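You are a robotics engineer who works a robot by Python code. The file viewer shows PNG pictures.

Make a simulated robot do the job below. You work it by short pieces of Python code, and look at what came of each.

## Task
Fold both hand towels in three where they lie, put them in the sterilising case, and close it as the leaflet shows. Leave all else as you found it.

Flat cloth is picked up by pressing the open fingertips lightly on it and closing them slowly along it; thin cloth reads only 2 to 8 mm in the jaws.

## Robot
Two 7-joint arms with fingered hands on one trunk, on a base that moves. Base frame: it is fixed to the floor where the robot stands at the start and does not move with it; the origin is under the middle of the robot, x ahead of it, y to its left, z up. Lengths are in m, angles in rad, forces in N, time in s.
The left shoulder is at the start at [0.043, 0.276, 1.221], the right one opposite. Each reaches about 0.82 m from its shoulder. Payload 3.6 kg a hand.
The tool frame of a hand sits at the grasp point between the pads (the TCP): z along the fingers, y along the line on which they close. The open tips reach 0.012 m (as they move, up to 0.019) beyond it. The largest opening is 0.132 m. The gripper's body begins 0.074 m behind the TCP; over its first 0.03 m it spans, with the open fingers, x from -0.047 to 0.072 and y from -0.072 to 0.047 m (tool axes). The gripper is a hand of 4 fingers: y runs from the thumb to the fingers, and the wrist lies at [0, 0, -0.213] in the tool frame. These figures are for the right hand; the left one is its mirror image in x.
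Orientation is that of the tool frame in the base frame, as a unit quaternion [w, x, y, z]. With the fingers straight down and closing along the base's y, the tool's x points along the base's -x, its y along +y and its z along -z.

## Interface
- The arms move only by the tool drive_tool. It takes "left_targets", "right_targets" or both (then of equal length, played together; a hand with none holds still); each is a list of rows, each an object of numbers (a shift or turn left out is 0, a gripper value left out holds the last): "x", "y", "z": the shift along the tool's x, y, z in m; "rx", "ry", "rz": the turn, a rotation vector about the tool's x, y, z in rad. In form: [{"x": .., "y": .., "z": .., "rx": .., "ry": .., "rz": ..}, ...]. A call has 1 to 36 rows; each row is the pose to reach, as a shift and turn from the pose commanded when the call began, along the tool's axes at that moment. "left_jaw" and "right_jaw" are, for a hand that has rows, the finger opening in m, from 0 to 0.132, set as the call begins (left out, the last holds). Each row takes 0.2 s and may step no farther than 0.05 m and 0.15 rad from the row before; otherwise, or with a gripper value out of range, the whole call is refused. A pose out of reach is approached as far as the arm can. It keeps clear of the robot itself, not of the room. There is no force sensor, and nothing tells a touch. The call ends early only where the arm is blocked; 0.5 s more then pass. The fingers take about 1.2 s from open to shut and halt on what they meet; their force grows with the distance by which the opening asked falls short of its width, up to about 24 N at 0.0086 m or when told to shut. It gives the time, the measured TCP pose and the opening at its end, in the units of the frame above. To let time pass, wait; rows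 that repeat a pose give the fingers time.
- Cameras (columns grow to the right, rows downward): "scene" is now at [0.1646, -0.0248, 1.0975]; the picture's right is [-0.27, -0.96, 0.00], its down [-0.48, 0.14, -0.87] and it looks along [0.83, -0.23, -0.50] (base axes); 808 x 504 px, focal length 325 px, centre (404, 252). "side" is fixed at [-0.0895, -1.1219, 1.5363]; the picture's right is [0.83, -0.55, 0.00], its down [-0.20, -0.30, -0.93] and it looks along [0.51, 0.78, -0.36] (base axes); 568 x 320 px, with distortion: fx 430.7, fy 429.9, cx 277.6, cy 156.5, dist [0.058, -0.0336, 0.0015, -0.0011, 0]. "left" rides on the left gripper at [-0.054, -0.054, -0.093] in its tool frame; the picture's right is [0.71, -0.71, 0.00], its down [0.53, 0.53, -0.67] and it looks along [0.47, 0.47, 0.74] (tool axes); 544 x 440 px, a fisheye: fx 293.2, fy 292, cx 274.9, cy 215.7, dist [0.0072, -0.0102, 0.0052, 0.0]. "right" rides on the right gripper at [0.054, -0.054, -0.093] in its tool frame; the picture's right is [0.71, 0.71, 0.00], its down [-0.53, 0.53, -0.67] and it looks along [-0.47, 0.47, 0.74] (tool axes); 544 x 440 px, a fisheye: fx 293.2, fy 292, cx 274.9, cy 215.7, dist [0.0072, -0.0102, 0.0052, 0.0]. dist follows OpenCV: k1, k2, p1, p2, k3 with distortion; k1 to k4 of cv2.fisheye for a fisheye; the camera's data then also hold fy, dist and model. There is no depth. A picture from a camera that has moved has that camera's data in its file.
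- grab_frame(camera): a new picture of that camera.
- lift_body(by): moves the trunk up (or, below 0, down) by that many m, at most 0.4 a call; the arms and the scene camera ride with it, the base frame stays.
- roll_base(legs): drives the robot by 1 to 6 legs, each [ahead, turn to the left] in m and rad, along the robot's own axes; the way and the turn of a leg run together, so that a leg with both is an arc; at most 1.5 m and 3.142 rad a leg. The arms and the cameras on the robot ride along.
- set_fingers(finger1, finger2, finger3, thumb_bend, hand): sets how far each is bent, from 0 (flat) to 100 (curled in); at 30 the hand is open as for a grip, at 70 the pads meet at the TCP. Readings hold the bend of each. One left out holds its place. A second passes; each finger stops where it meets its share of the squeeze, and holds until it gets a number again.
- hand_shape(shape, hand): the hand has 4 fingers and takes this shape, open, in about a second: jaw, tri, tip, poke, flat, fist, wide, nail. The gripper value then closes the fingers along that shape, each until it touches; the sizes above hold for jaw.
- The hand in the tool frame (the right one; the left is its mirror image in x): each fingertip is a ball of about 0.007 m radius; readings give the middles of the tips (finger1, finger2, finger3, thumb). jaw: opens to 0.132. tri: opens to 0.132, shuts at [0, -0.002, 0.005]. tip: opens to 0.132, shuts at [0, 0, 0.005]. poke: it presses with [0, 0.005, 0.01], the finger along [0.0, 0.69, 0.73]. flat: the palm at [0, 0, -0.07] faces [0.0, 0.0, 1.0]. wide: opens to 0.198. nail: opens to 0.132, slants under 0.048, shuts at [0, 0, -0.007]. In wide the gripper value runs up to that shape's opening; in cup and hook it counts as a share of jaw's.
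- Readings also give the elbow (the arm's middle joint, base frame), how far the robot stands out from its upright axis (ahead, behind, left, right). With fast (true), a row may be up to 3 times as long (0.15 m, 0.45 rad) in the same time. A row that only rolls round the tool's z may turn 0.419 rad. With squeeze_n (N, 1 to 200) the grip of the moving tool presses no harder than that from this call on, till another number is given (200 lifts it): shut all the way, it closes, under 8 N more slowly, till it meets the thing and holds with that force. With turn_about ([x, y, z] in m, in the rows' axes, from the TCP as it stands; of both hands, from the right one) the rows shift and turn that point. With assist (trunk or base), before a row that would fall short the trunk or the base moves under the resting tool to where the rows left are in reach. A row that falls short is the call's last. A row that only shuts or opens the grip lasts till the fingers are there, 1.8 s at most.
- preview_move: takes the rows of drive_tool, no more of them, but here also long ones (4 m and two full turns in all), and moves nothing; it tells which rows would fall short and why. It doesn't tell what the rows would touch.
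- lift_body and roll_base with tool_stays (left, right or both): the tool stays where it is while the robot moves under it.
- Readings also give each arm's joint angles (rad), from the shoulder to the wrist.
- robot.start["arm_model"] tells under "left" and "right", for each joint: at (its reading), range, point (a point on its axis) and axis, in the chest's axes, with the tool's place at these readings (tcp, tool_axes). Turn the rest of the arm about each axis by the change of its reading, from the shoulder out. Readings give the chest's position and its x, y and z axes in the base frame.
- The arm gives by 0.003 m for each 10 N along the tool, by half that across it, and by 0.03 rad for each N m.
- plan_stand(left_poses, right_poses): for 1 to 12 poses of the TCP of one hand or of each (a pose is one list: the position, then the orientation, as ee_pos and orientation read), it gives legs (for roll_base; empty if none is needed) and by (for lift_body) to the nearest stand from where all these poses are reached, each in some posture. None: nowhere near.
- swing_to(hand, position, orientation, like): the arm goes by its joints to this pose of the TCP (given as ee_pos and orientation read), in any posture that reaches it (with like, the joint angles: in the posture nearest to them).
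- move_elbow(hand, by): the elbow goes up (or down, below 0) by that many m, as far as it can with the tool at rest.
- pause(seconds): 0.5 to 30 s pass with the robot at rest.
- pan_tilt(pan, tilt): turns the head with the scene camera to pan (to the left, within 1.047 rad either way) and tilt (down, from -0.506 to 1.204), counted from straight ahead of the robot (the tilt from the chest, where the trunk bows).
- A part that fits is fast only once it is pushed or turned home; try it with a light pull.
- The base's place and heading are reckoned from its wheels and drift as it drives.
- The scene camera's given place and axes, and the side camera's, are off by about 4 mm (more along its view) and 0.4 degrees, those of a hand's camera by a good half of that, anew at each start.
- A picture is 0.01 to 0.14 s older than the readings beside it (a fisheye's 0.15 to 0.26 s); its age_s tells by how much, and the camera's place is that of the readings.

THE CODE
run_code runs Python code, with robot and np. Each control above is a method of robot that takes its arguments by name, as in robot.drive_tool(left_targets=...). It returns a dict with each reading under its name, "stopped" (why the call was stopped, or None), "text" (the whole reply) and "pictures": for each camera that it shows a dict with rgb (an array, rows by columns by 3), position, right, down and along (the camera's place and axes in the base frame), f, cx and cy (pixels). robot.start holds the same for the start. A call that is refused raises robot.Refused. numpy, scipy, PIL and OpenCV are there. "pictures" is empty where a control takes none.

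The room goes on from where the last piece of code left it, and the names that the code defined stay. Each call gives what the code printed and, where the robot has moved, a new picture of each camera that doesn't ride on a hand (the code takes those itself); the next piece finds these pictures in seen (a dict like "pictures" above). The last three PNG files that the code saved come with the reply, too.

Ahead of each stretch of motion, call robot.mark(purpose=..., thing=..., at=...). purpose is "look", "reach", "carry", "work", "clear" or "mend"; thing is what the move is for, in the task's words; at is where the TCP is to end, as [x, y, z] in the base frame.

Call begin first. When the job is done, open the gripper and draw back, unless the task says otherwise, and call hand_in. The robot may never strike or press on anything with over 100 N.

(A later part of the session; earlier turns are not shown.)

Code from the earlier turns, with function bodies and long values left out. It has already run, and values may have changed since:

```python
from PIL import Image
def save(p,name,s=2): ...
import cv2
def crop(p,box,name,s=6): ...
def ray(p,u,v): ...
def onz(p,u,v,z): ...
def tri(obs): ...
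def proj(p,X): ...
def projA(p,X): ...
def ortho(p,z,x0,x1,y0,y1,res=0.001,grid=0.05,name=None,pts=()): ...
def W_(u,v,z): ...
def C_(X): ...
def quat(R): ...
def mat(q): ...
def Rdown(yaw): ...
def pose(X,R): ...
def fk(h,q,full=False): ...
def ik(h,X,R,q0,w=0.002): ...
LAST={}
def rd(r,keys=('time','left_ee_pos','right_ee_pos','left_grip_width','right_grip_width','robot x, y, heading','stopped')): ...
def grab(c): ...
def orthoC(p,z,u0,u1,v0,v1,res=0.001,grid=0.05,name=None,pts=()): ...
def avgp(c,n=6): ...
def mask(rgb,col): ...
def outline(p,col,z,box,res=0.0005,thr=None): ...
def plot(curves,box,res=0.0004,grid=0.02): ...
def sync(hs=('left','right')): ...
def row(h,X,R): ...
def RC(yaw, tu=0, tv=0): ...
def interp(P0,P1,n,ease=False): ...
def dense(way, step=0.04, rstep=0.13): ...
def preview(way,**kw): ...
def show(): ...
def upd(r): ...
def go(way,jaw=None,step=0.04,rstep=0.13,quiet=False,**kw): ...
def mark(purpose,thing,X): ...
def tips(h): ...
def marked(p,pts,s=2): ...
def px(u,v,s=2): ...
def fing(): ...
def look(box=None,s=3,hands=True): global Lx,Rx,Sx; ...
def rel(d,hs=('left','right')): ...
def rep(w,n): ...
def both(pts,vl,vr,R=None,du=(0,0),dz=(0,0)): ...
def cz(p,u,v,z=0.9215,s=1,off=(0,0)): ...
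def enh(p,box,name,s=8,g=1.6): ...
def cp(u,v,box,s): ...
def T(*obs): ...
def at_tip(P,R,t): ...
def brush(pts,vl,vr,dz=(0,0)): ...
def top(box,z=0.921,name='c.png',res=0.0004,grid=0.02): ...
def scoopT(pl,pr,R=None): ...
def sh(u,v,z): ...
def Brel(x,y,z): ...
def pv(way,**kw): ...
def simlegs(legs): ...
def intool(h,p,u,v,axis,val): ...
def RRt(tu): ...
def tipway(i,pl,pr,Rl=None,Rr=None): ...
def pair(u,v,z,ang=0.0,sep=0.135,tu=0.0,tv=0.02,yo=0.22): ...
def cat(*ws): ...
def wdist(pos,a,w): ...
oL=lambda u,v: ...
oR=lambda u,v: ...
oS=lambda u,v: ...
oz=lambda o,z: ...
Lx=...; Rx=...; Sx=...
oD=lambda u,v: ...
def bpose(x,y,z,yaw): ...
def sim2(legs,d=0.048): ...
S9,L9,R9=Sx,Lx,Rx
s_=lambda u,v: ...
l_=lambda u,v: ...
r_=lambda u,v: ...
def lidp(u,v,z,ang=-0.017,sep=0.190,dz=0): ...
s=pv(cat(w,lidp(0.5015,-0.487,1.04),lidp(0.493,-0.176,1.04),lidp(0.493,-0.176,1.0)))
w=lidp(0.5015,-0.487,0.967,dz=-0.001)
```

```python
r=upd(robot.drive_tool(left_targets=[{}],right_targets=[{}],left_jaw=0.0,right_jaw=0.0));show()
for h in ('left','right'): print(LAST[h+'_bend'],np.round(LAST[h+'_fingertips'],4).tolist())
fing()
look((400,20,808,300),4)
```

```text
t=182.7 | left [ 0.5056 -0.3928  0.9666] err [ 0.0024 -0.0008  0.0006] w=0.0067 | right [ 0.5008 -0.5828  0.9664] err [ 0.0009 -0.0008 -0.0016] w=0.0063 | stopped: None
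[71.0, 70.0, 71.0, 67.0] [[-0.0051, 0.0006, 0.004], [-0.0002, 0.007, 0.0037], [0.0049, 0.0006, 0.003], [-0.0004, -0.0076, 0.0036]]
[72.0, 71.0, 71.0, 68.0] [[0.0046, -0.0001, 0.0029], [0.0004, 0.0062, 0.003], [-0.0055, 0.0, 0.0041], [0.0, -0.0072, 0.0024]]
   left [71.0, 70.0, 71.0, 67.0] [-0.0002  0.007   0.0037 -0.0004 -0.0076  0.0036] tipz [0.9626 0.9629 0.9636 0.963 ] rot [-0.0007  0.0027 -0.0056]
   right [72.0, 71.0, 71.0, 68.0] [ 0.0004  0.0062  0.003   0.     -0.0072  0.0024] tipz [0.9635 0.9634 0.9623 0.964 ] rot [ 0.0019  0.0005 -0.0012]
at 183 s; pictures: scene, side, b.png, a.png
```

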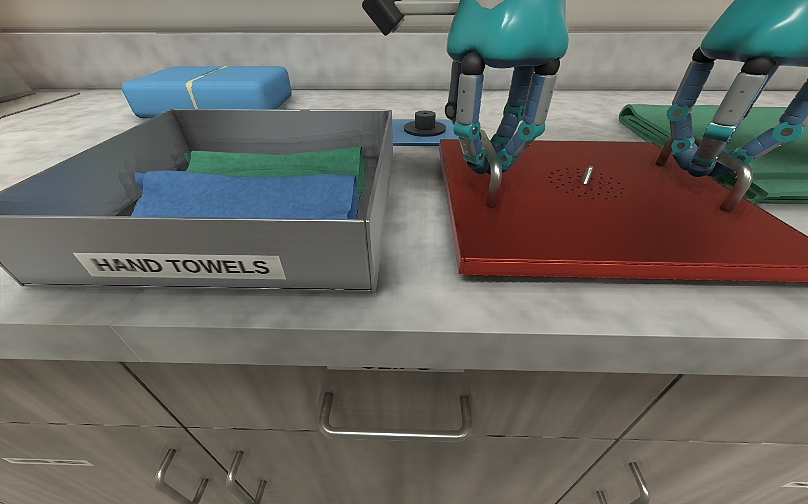

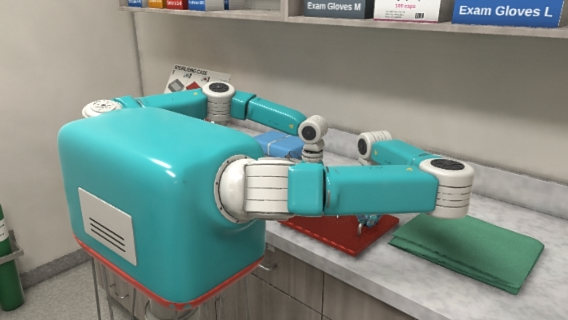

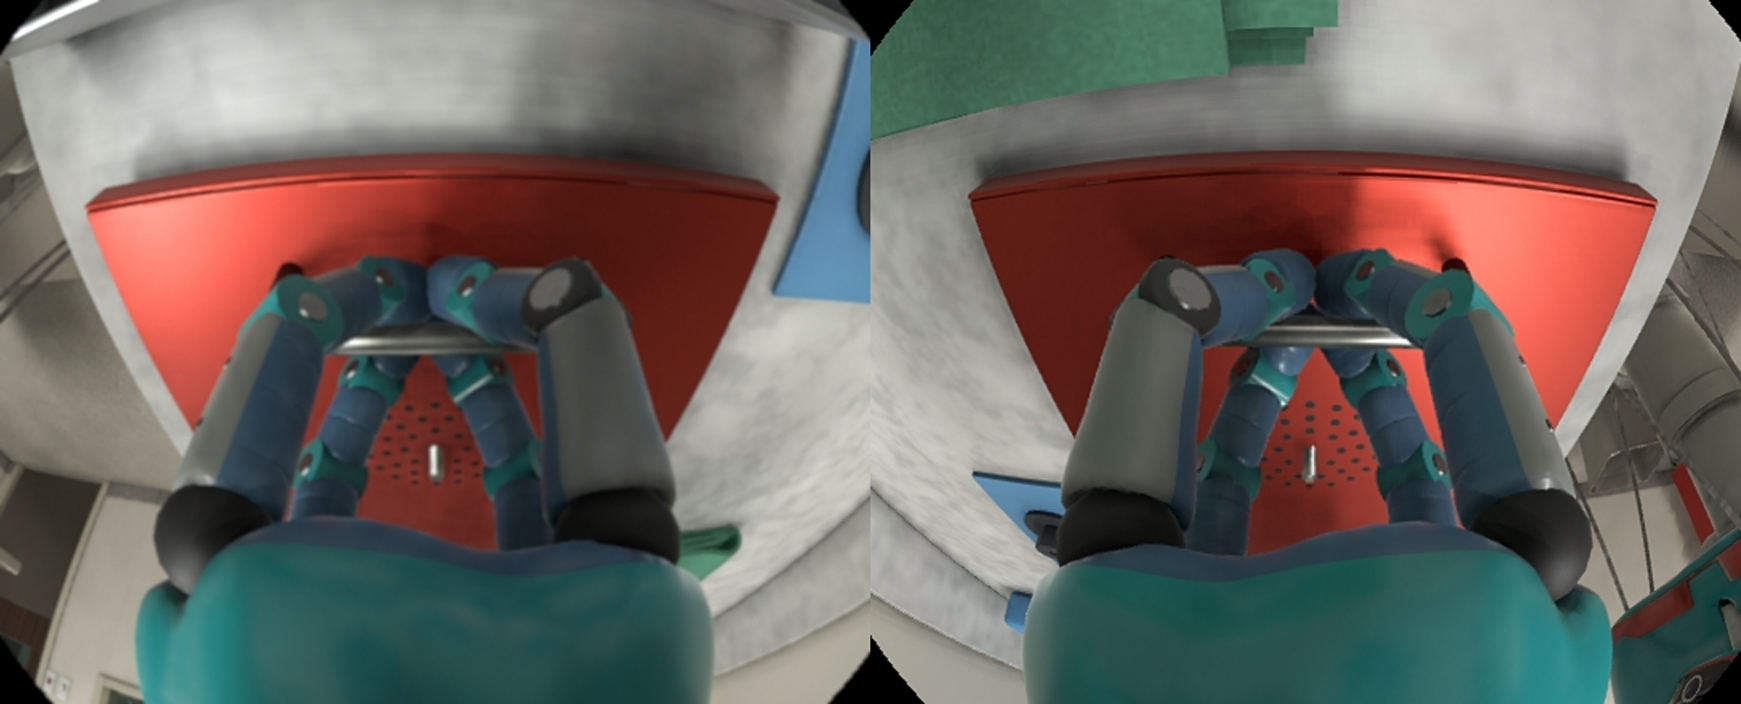

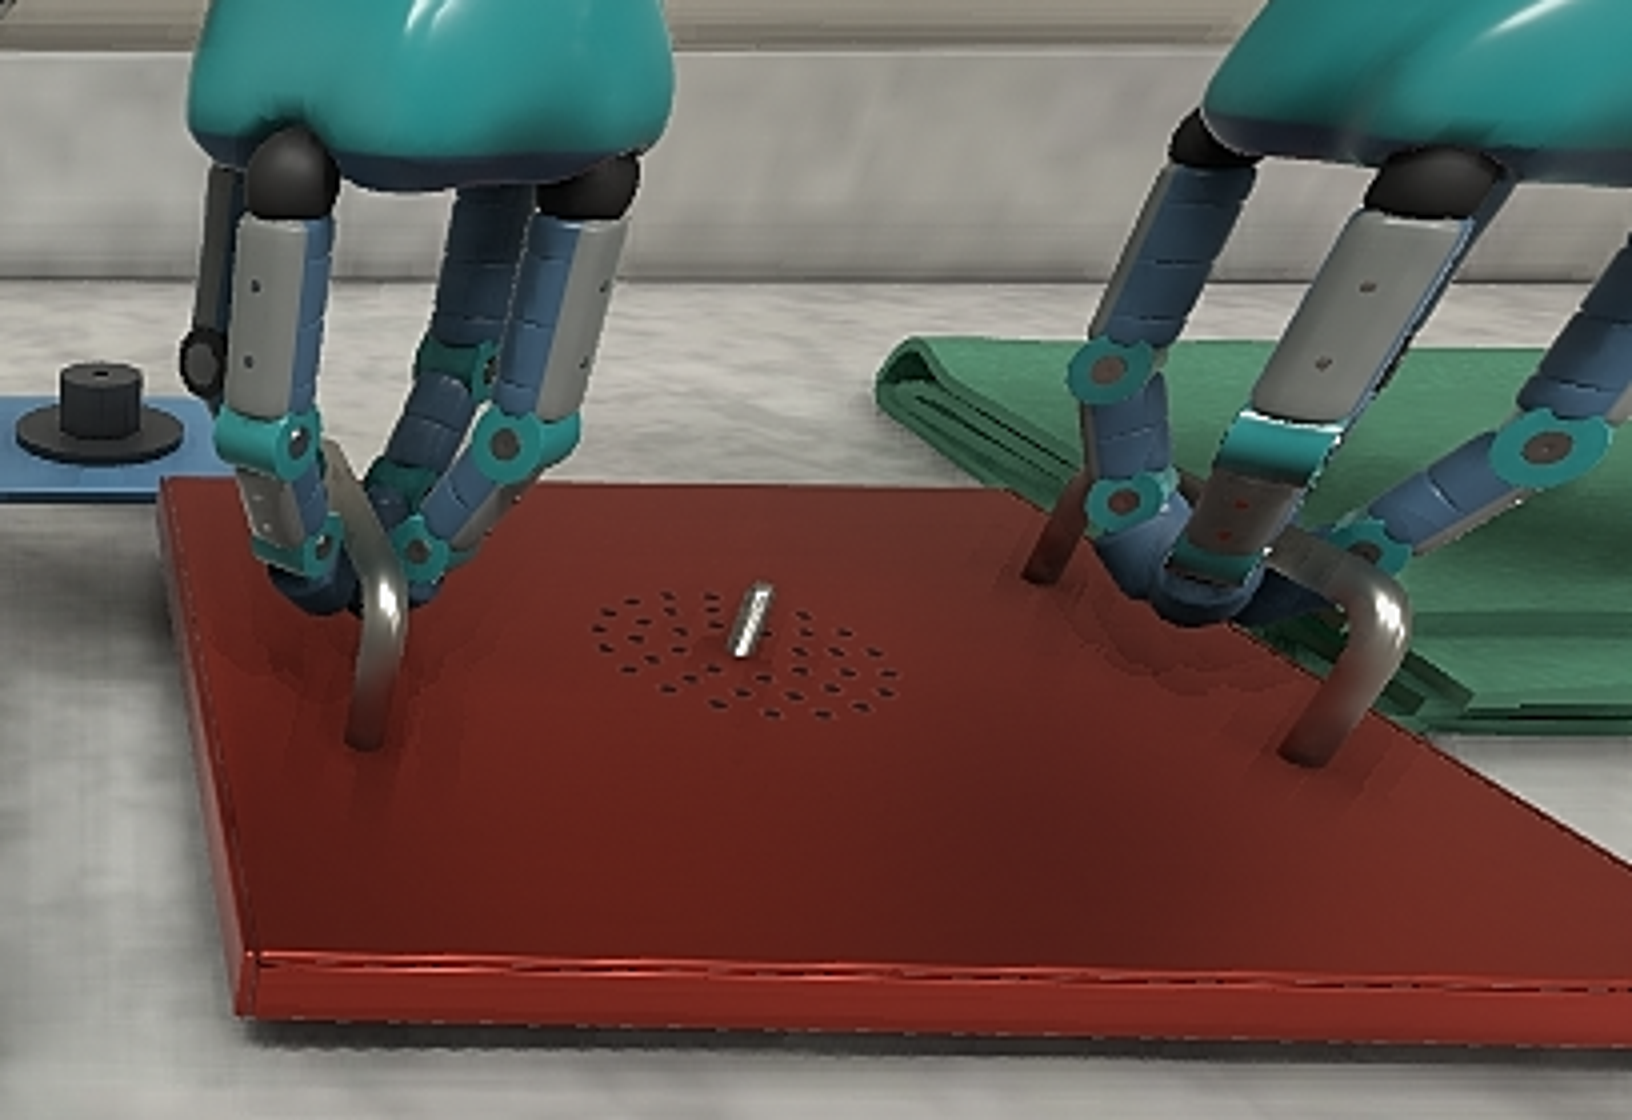

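```python
w=cat(lidp(0.5015,-0.487,0.98,dz=-0.001),lidp(0.501,-0.482,1.005,dz=-0.001),lidp(0.5,-0.468,1.028,dz=-0.001),lidp(0.499,-0.44,1.04,dz=-0.001),lidp(0.495,-0.24,1.042,dz=-0.001),lidp(0.494,-0.20,1.04,dz=-0.001),lidp(0.4935,-0.182,1.036,dz=-0.001),lidp(0.4935,-0.177,1.032,dz=-0.001))
s=pv(w);print(s)
if 'every row' in s:
    mark('carry','lid of the sterilising case',W_(0.492,-0.272,1.01))
    go(w,step=0.03);fing()
    look((0,0,480,320),3)
```

```text
every row is in reach
t=186.3 | left [ 0.4968 -0.0803  1.031 ] err [ 0.0017  0.0017 -0.    ] w=0.0040 | right [ 0.4933 -0.2715  1.0337] err [0.0014 0.0005 0.0007] w=0.0065 | stopped: None
   left [71.0, 70.0, 71.0, 68.0] [-0.0005  0.0058  0.0051  0.0009 -0.0062  0.003 ] tipz [1.027  1.0259 1.0269 1.028 ] rot [-0.0007  0.0027 -0.0056]
   right [72.0, 71.0, 71.0, 68.0] [ 0.0004  0.0062  0.003   0.     -0.0072  0.0024] tipz [1.0305 1.0307 1.0305 1.0313] rot [ 0.0019  0.0005 -0.0012]
at 186 s; pictures: scene, side, b.png, a.png
```

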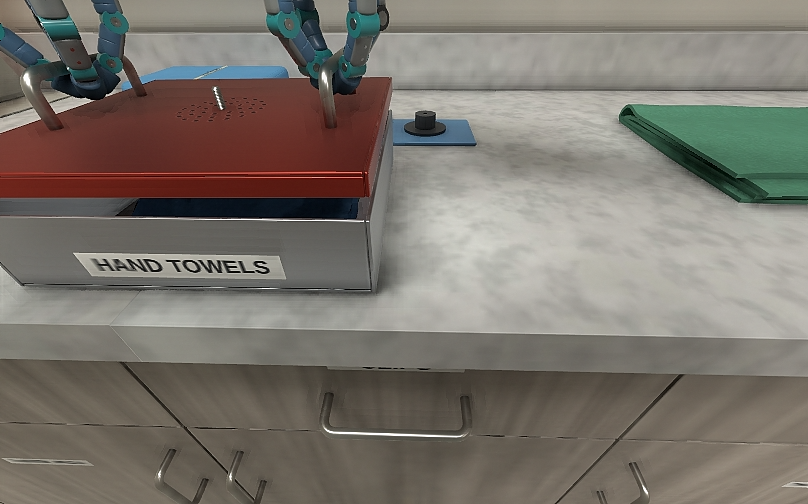

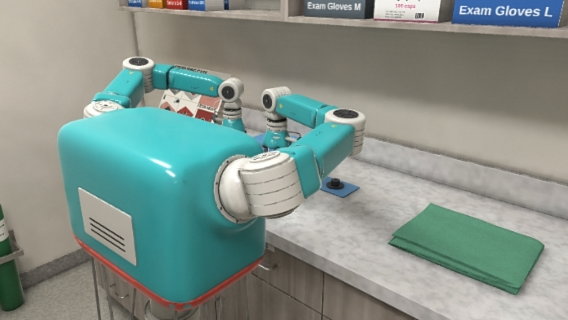

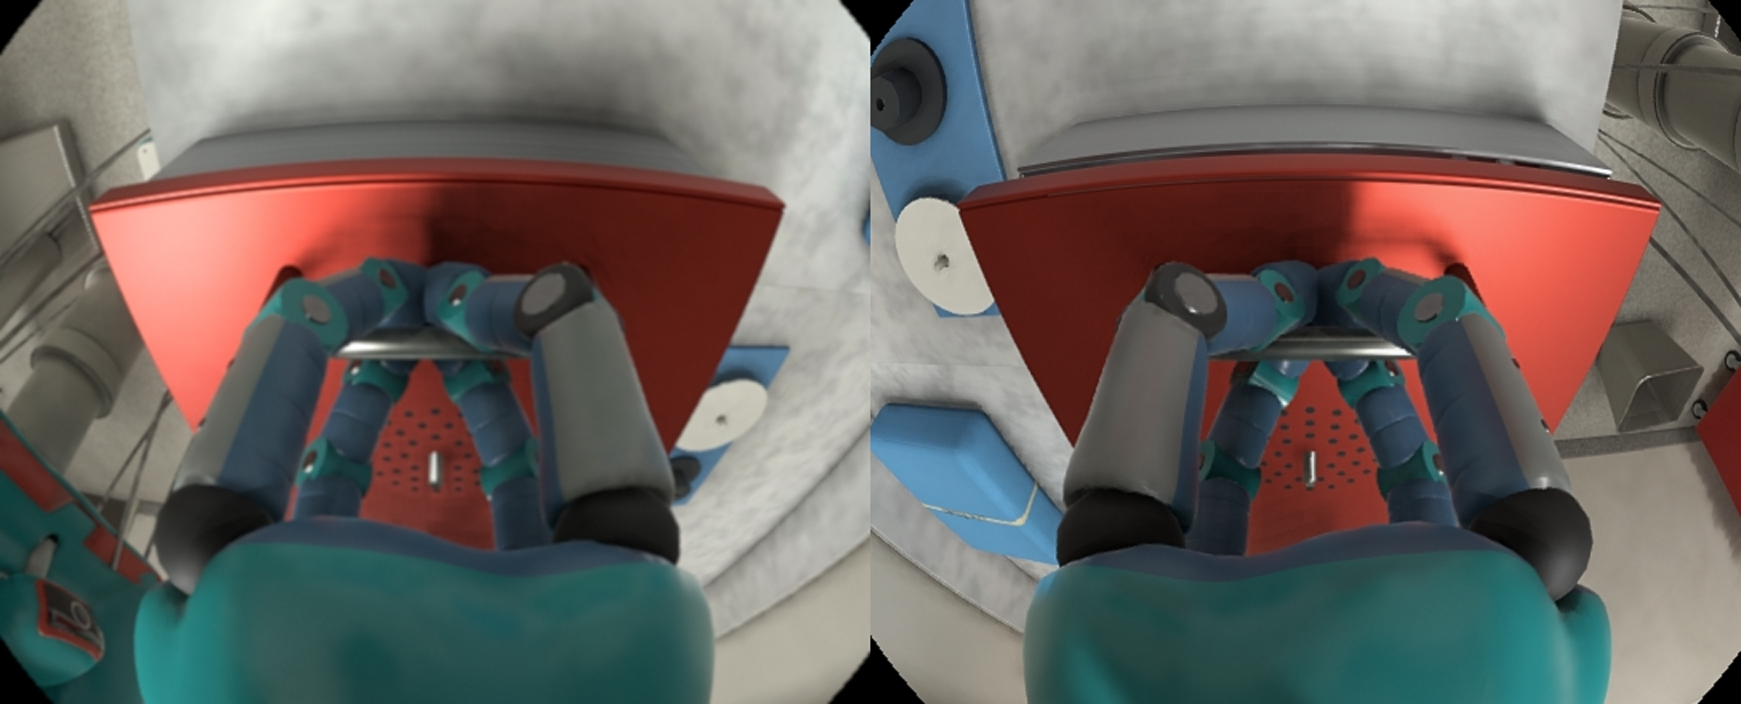

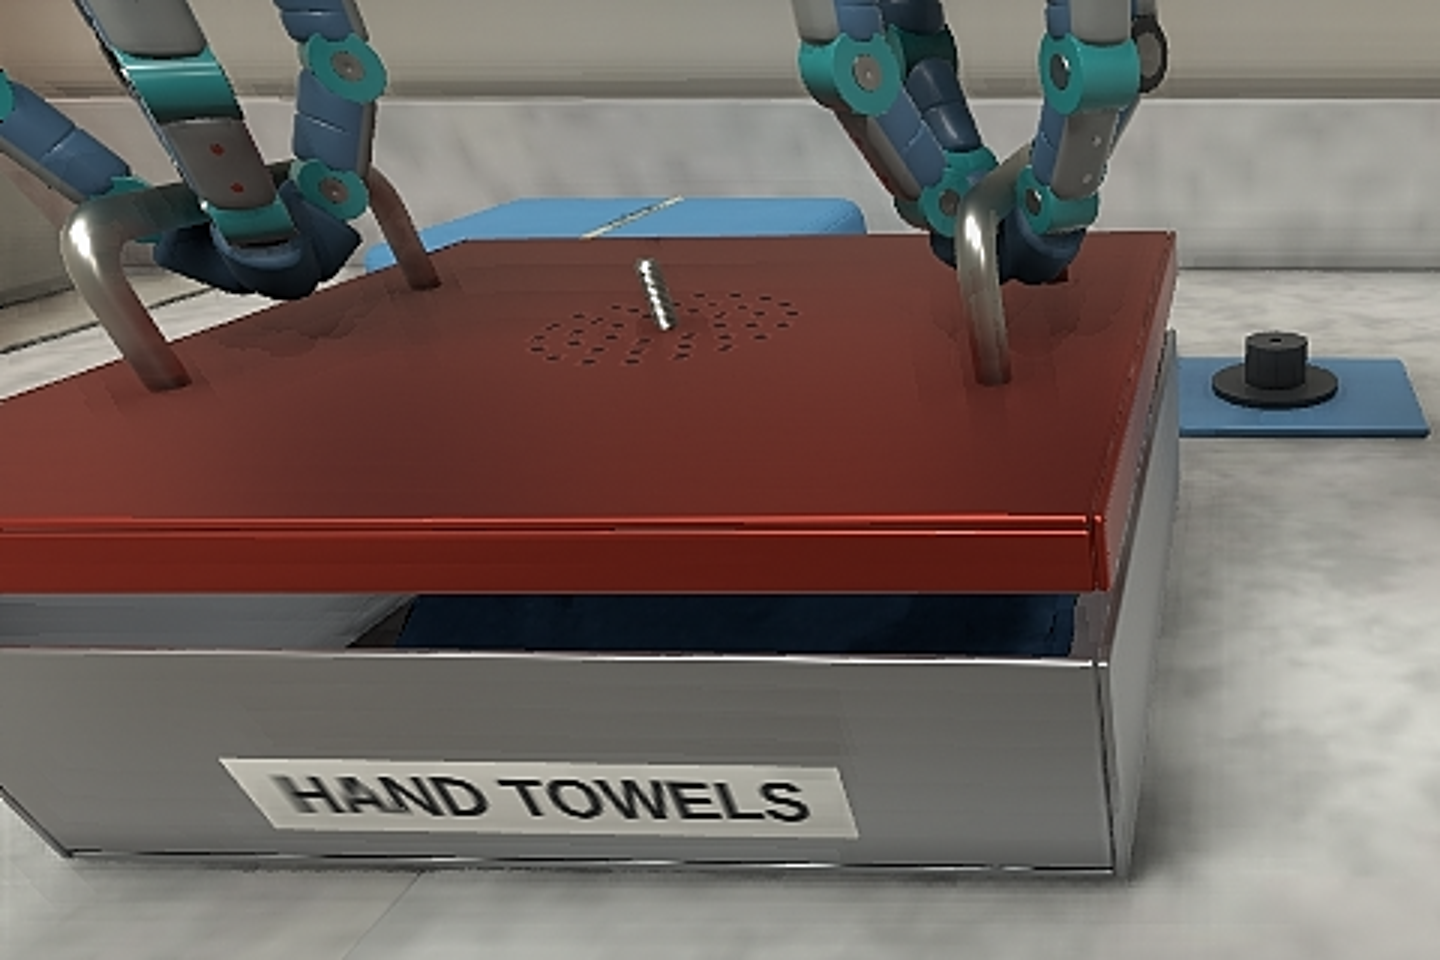

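```python
Lx=avgp('left',6);Rx=avgp('right',6);Sx=avgp('scene',4)
def tile(p,b,s=8,g=1.3): return cv2.resize(np.clip(p['rgb'][b[1]:b[3],b[0]:b[2]].astype(float)*g,0,255).astype(np.uint8),None,fx=s,fy=s,interpolation=cv2.INTER_CUBIC)
b1=(45,70,145,140);b2=(400,70,500,140)
Image.fromarray(np.vstack([np.hstack([tile(p,b1),tile(p,b2)]) for p in (Lx,Rx)])).save('a.png')
b3=(345,160,405,300);b4=(365,65,405,205)
Image.fromarray(np.hstack([tile(Sx,b3),tile(Sx,b4)])).save('b.png')
print(C_(Lx['position']),C_(Rx['position']),C_(Sx['position']))
```

```text
[ 0.4989 -0.0026  1.1251] [ 0.4915 -0.3479  1.1267] [ 0.2177 -0.3211  1.0852]
at 186 s; pictures: a.png, b.png
```

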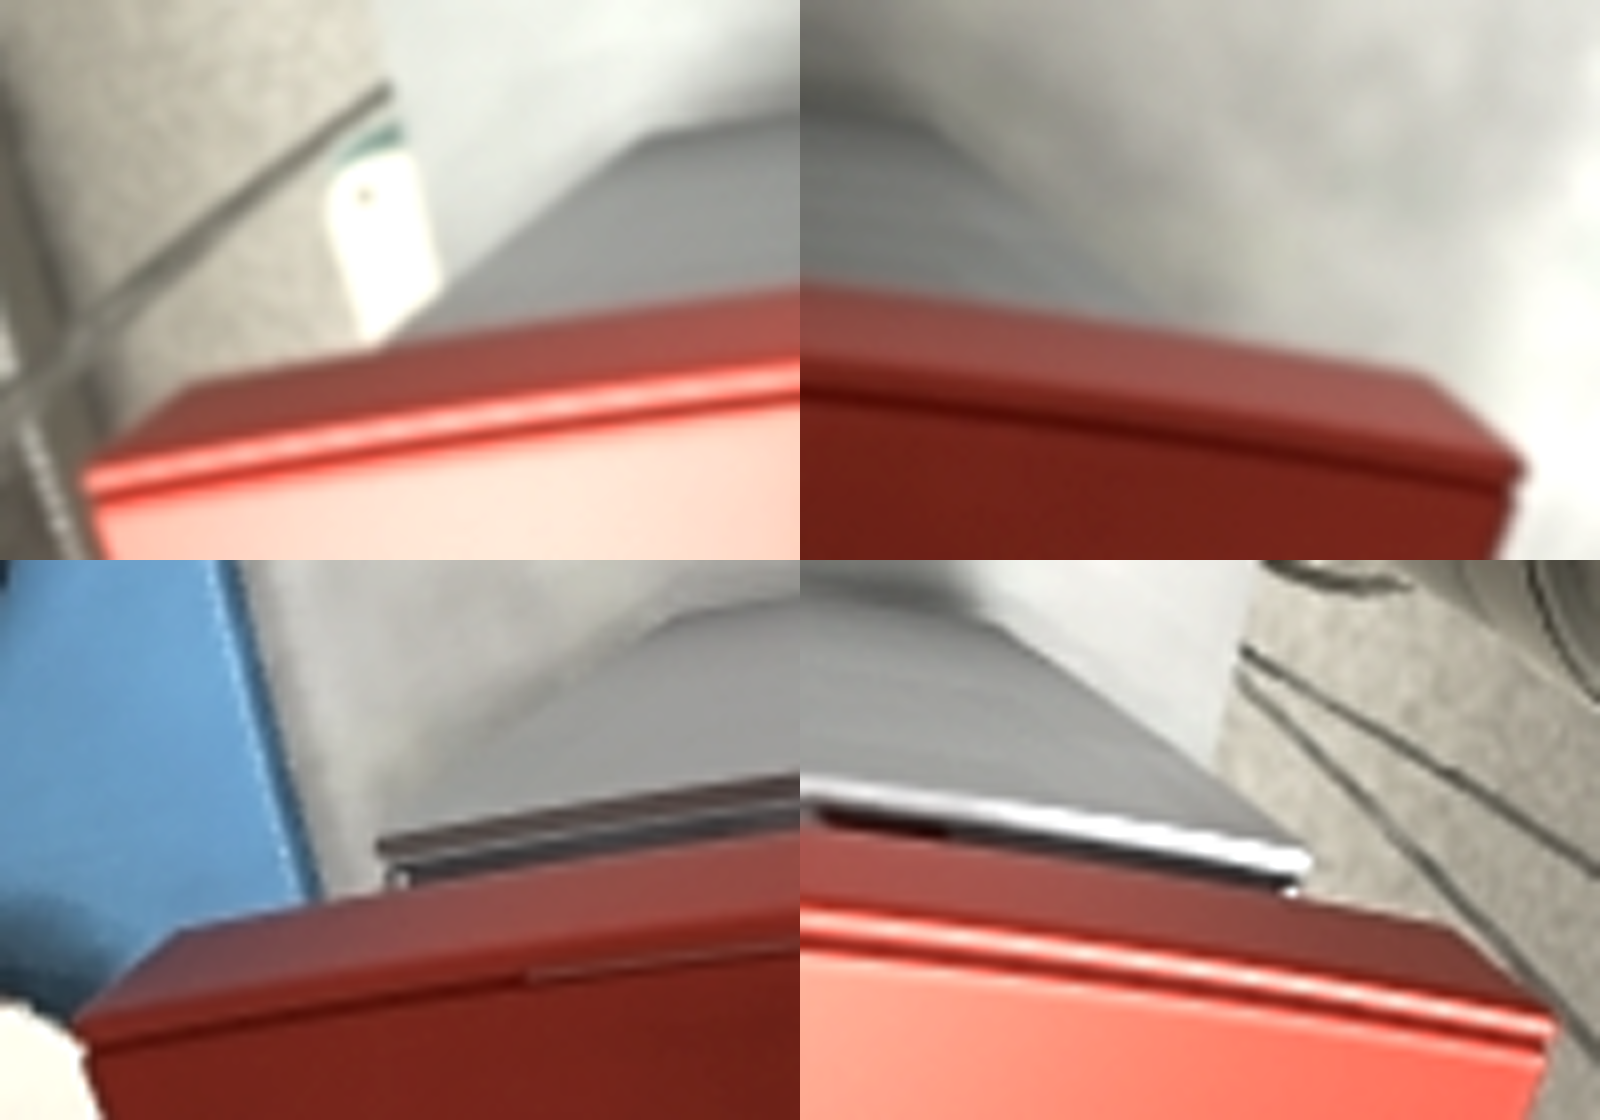

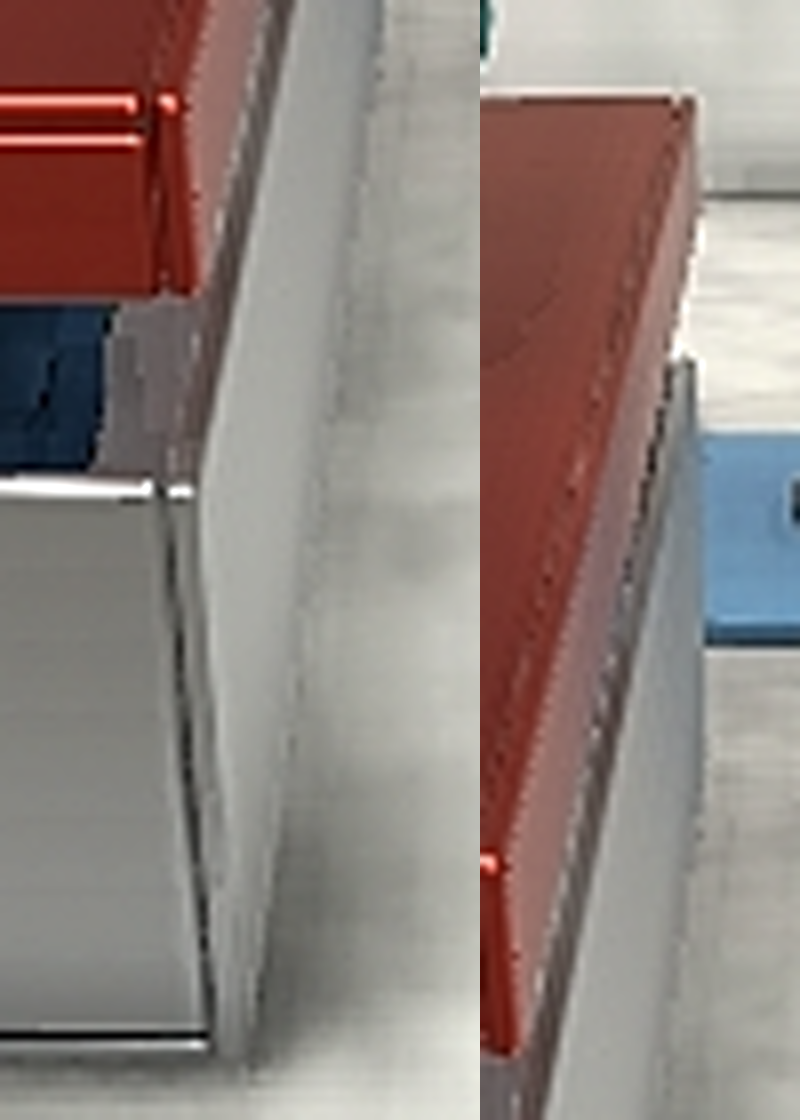

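```python
def o_(u,v):
    p=Lx if v<560 else Rx; b=b1 if u<800 else b2
    return (p,*cp(u%800,v%560,b,8))
s3=lambda u,v:(Sx,*cp(u,v,b3,8)); s4=lambda u,v:(Sx,*cp(u-480,v,b4,8))
print('lid NR bot',T(o_(1452,928),s3(195,295)),' top',T(o_(1558,1022),s3(182,95)))
print('lid FR top',T(o_(75,1022),s4(697,100)))
print('case NR top',T(o_(1312,855),s3(200,487)),'FR top',T(o_(377,845),s4(697,362)),'NR bot',T(o_(1000,625),s3(248,1065)))
for z in (0.92,):
    print('case bot: NL',oz(o_(645,137),z),'FL',oz(o_(925,128),z),'FR',oz(o_(672,622),z),'NR',oz(o_(1000,625),z))
for z in (0.976,0.978): print('case top',z,'FR',oz(o_(377,845),z),'NR',oz(o_(1312,855),z))
for z in (0.991,0.993,0.995):
    print('lid bot',z,'NL',oz(o_(190,385),z),'FL',oz(o_(1425,375),z),'FR',oz(o_(182,930),z),'NR',oz(o_(1452,928),z))
for z in (1.004,1.006,1.008):
    print('lid top',z,'NL',oz(o_(82,472),z),'FL',oz(o_(1528,465),z),'FR',oz(o_(75,1022),z),'NR',oz(o_(1558,1022),z))
```

```text
lid NR bot (array([ 0.3786, -0.3013,  0.9947]), [0.0005, 0.0005])  top (array([ 0.3794, -0.3013,  1.0093]), [0.0004, 0.0004])
lid FR top (array([ 0.604 , -0.3067,  1.0118]), [0.0004, 0.0004])
case NR top (array([ 0.3801, -0.2999,  0.9778]), [0.0, 0.0]) FR top (array([ 0.5984, -0.3054,  0.9805]), [0.0004, 0.0004]) NR bot (array([ 0.3786, -0.3   ,  0.9177]), [0.0002, 0.0002])
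case bot: NL [ 0.3837 -0.0525  0.92  ] FL [ 0.602  -0.0571  0.92  ] FR [ 0.6021 -0.3043  0.92  ] NR [ 0.3799 -0.3003  0.92  ]
case top 0.976 FR [ 0.6018 -0.3037  0.976 ] NR [ 0.3787 -0.2993  0.976 ]
case top 0.978 FR [ 0.6003 -0.3043  0.978 ] NR [ 0.3802 -0.3     0.978 ]
lid bot 0.991 NL [ 0.381  -0.0461  0.991 ] FL [ 0.6104 -0.0503  0.991 ] FR [ 0.6104 -0.3049  0.991 ] NR [ 0.3756 -0.3005  0.991 ]
lid bot 0.993 NL [ 0.3828 -0.0455  0.993 ] FL [ 0.6087 -0.0496  0.993 ] FR [ 0.6087 -0.3056  0.993 ] NR [ 0.3773 -0.3012  0.993 ]
lid bot 0.995 NL [ 0.3845 -0.0448  0.995 ] FL [ 0.6071 -0.0489  0.995 ] FR [ 0.6069 -0.3062  0.995 ] NR [ 0.379  -0.3019  0.995 ]
lid top 1.004 NL [ 0.3801 -0.0463  1.004 ] FL [ 0.6109 -0.0508  1.004 ] FR [ 0.6115 -0.3043  1.004 ] NR [ 0.3746 -0.2996  1.004 ]
lid top 1.006 NL [ 0.3821 -0.0456  1.006 ] FL [ 0.609 -0.05   1.006] FR [ 0.6095 -0.305   1.006 ] NR [ 0.3765 -0.3004  1.006 ]
lid top 1.008 NL [ 0.3841 -0.0449  1.008 ] FL [ 0.6072 -0.0492  1.008 ] FR [ 0.6076 -0.3057  1.008 ] NR [ 0.3784 -0.3012  1.008 ]
at 186 s; pictures: none, as the robot has not moved
```

```python
w=lidp(0.4907,-0.1794,1.0195,dz=0.0)
go(w);fing()
def corners():
    global Lx,Rx,Sx
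    Lx=avgp('left',6);Rx=avgp('right',6);Sx=avgp('scene',4)
    Image.fromarray(np.vstack([np.hstack([tile(p,b1),tile(p,b2)]) for p in (Lx,Rx)])).save('a.png')
    Image.fromarray(np.hstack([tile(Sx,b3),tile(Sx,b4)])).save('b.png')
    crop(Sx,(0,40,420,320),'c.png',3)
corners()
```

```text
t=187.0 | left [ 0.4933 -0.0833  1.0213] err [0.001  0.0011 0.0018] w=0.0040 | right [ 0.4907 -0.2738  1.019 ] err [ 0.0016  0.0006 -0.0005] w=0.0065 | stopped: None
   left [71.0, 70.0, 71.0, 68.0] [-0.0005  0.0058  0.0051  0.0009 -0.0062  0.003 ] tipz [1.0173 1.0162 1.0172 1.0183] rot [-0.0007  0.0027 -0.0056]
   right [72.0, 71.0, 71.0, 68.0] [ 0.0004  0.0062  0.003   0.     -0.0072  0.0024] tipz [1.0158 1.016  1.0158 1.0166] rot [ 0.      0.     -0.0012]
at 187 s; pictures: scene, side, a.png, b.png, c.png
```

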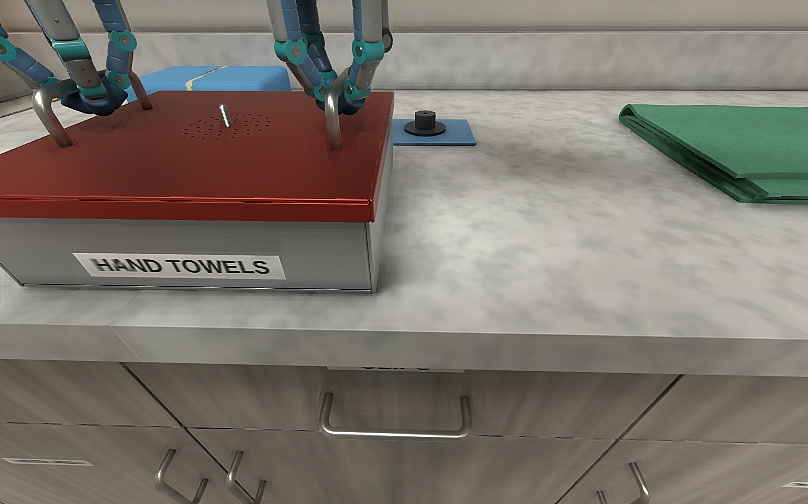

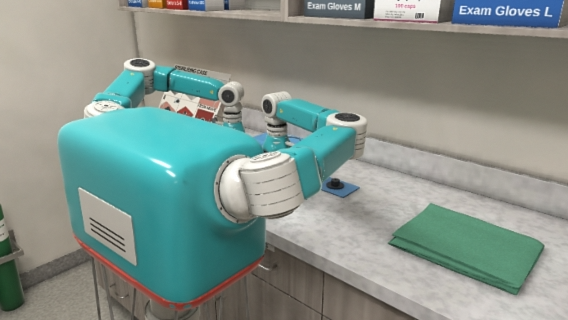

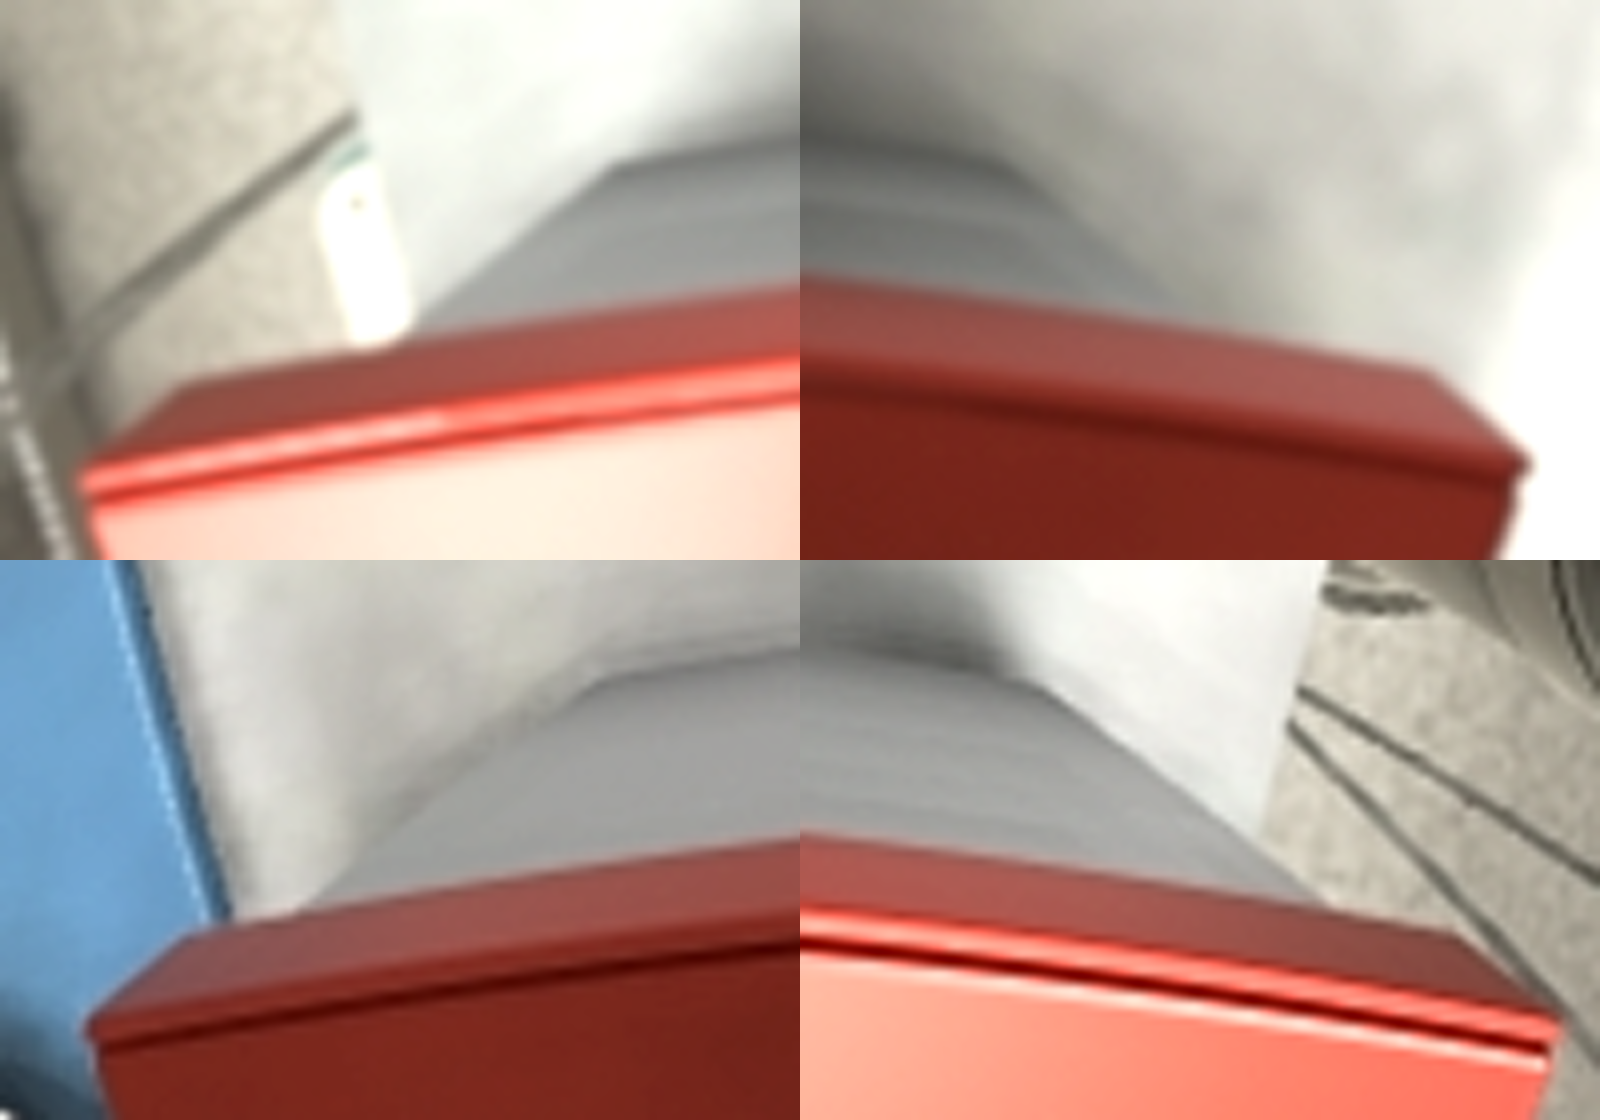

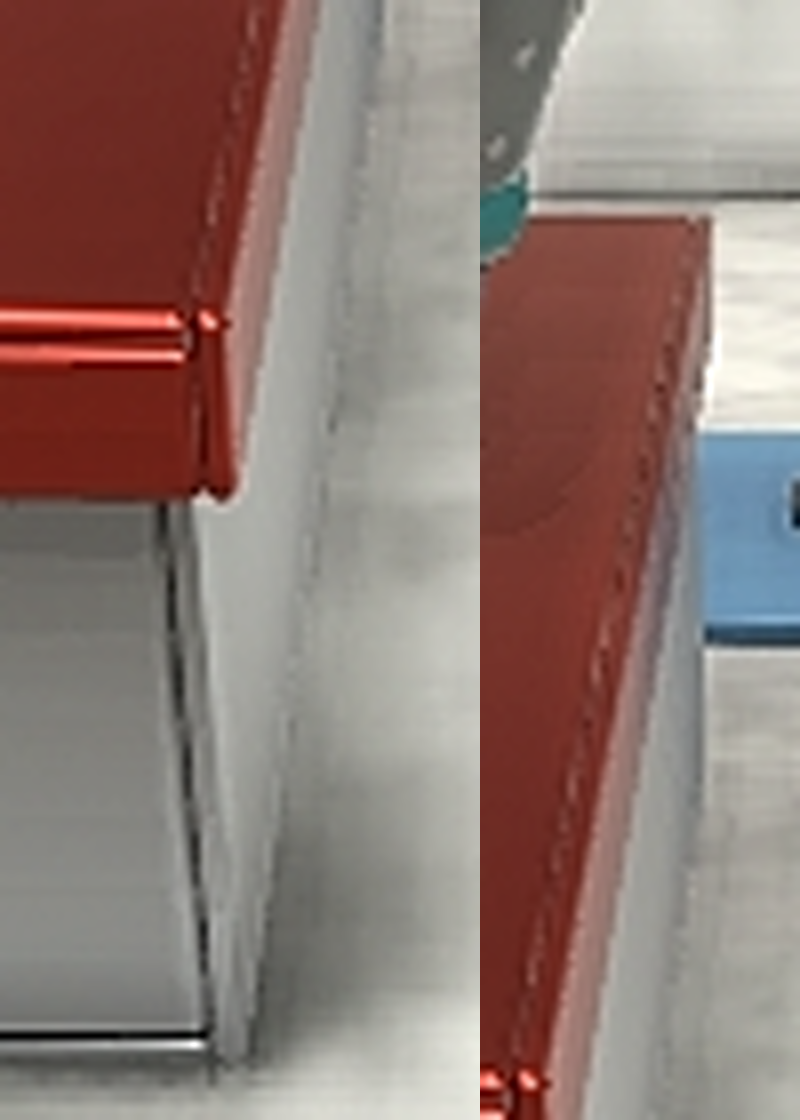

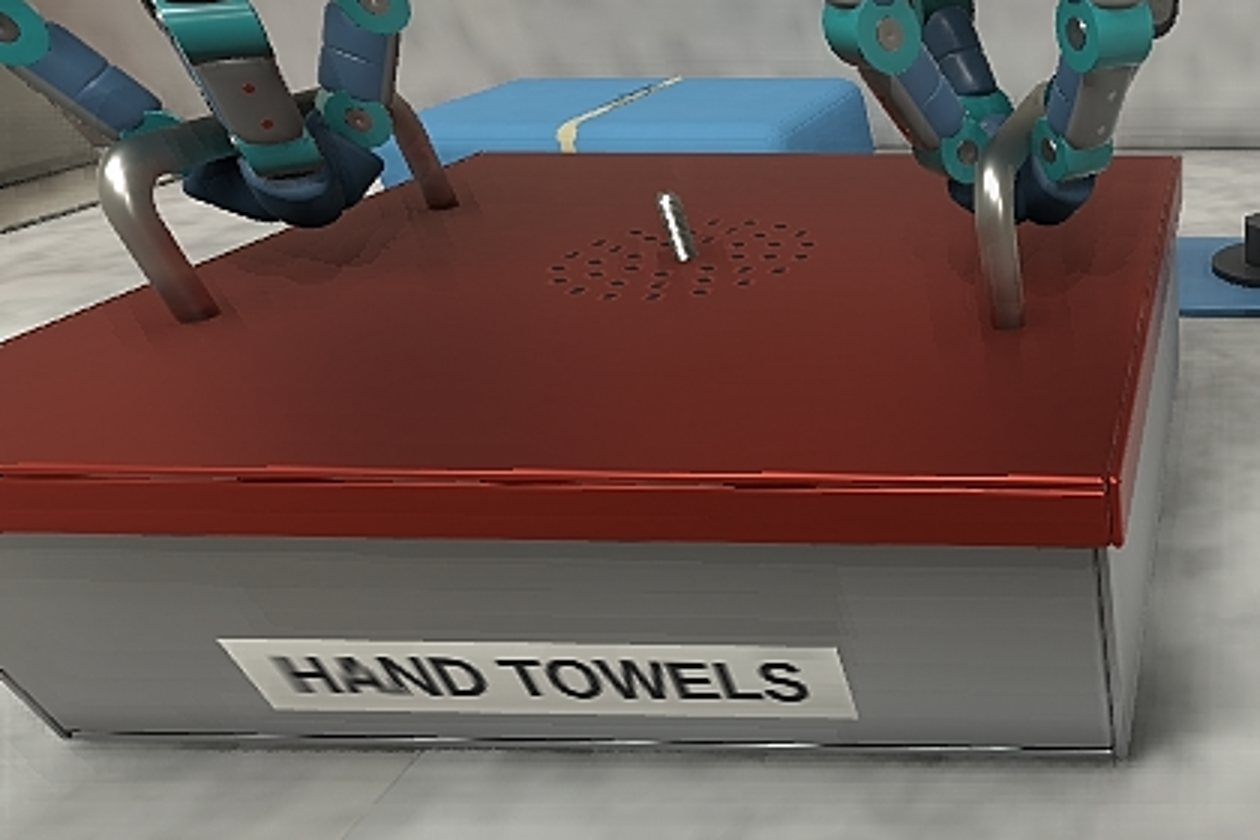

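```python
w=cat(lidp(0.4907,-0.1797,1.014),lidp(0.4907,-0.1797,1.008),lidp(0.4907,-0.1797,1.001))
go(w);fing()
corners()
```

```text
t=188.2 | left [ 0.4938 -0.0839  1.0001] err [ 0.0015  0.0008 -0.0009] w=0.0040 | right [ 0.4889 -0.2744  0.9998] err [-0.0002  0.0003 -0.0012] w=0.0066 | stopped: None
   left [71.0, 70.0, 71.0, 68.0] [-0.0005  0.0058  0.0051  0.0009 -0.0062  0.003 ] tipz [0.9961 0.995  0.9957 0.9971] rot [-0.0007  0.0027 -0.0056]
   right [72.0, 71.0, 71.0, 68.0] [ 0.0004  0.0062  0.003   0.     -0.0072  0.0024] tipz [0.9966 0.9968 0.9966 0.9974] rot [ 0.0019  0.0005 -0.0012]
at 189 s; pictures: scene, side, a.png, b.png, c.png
```

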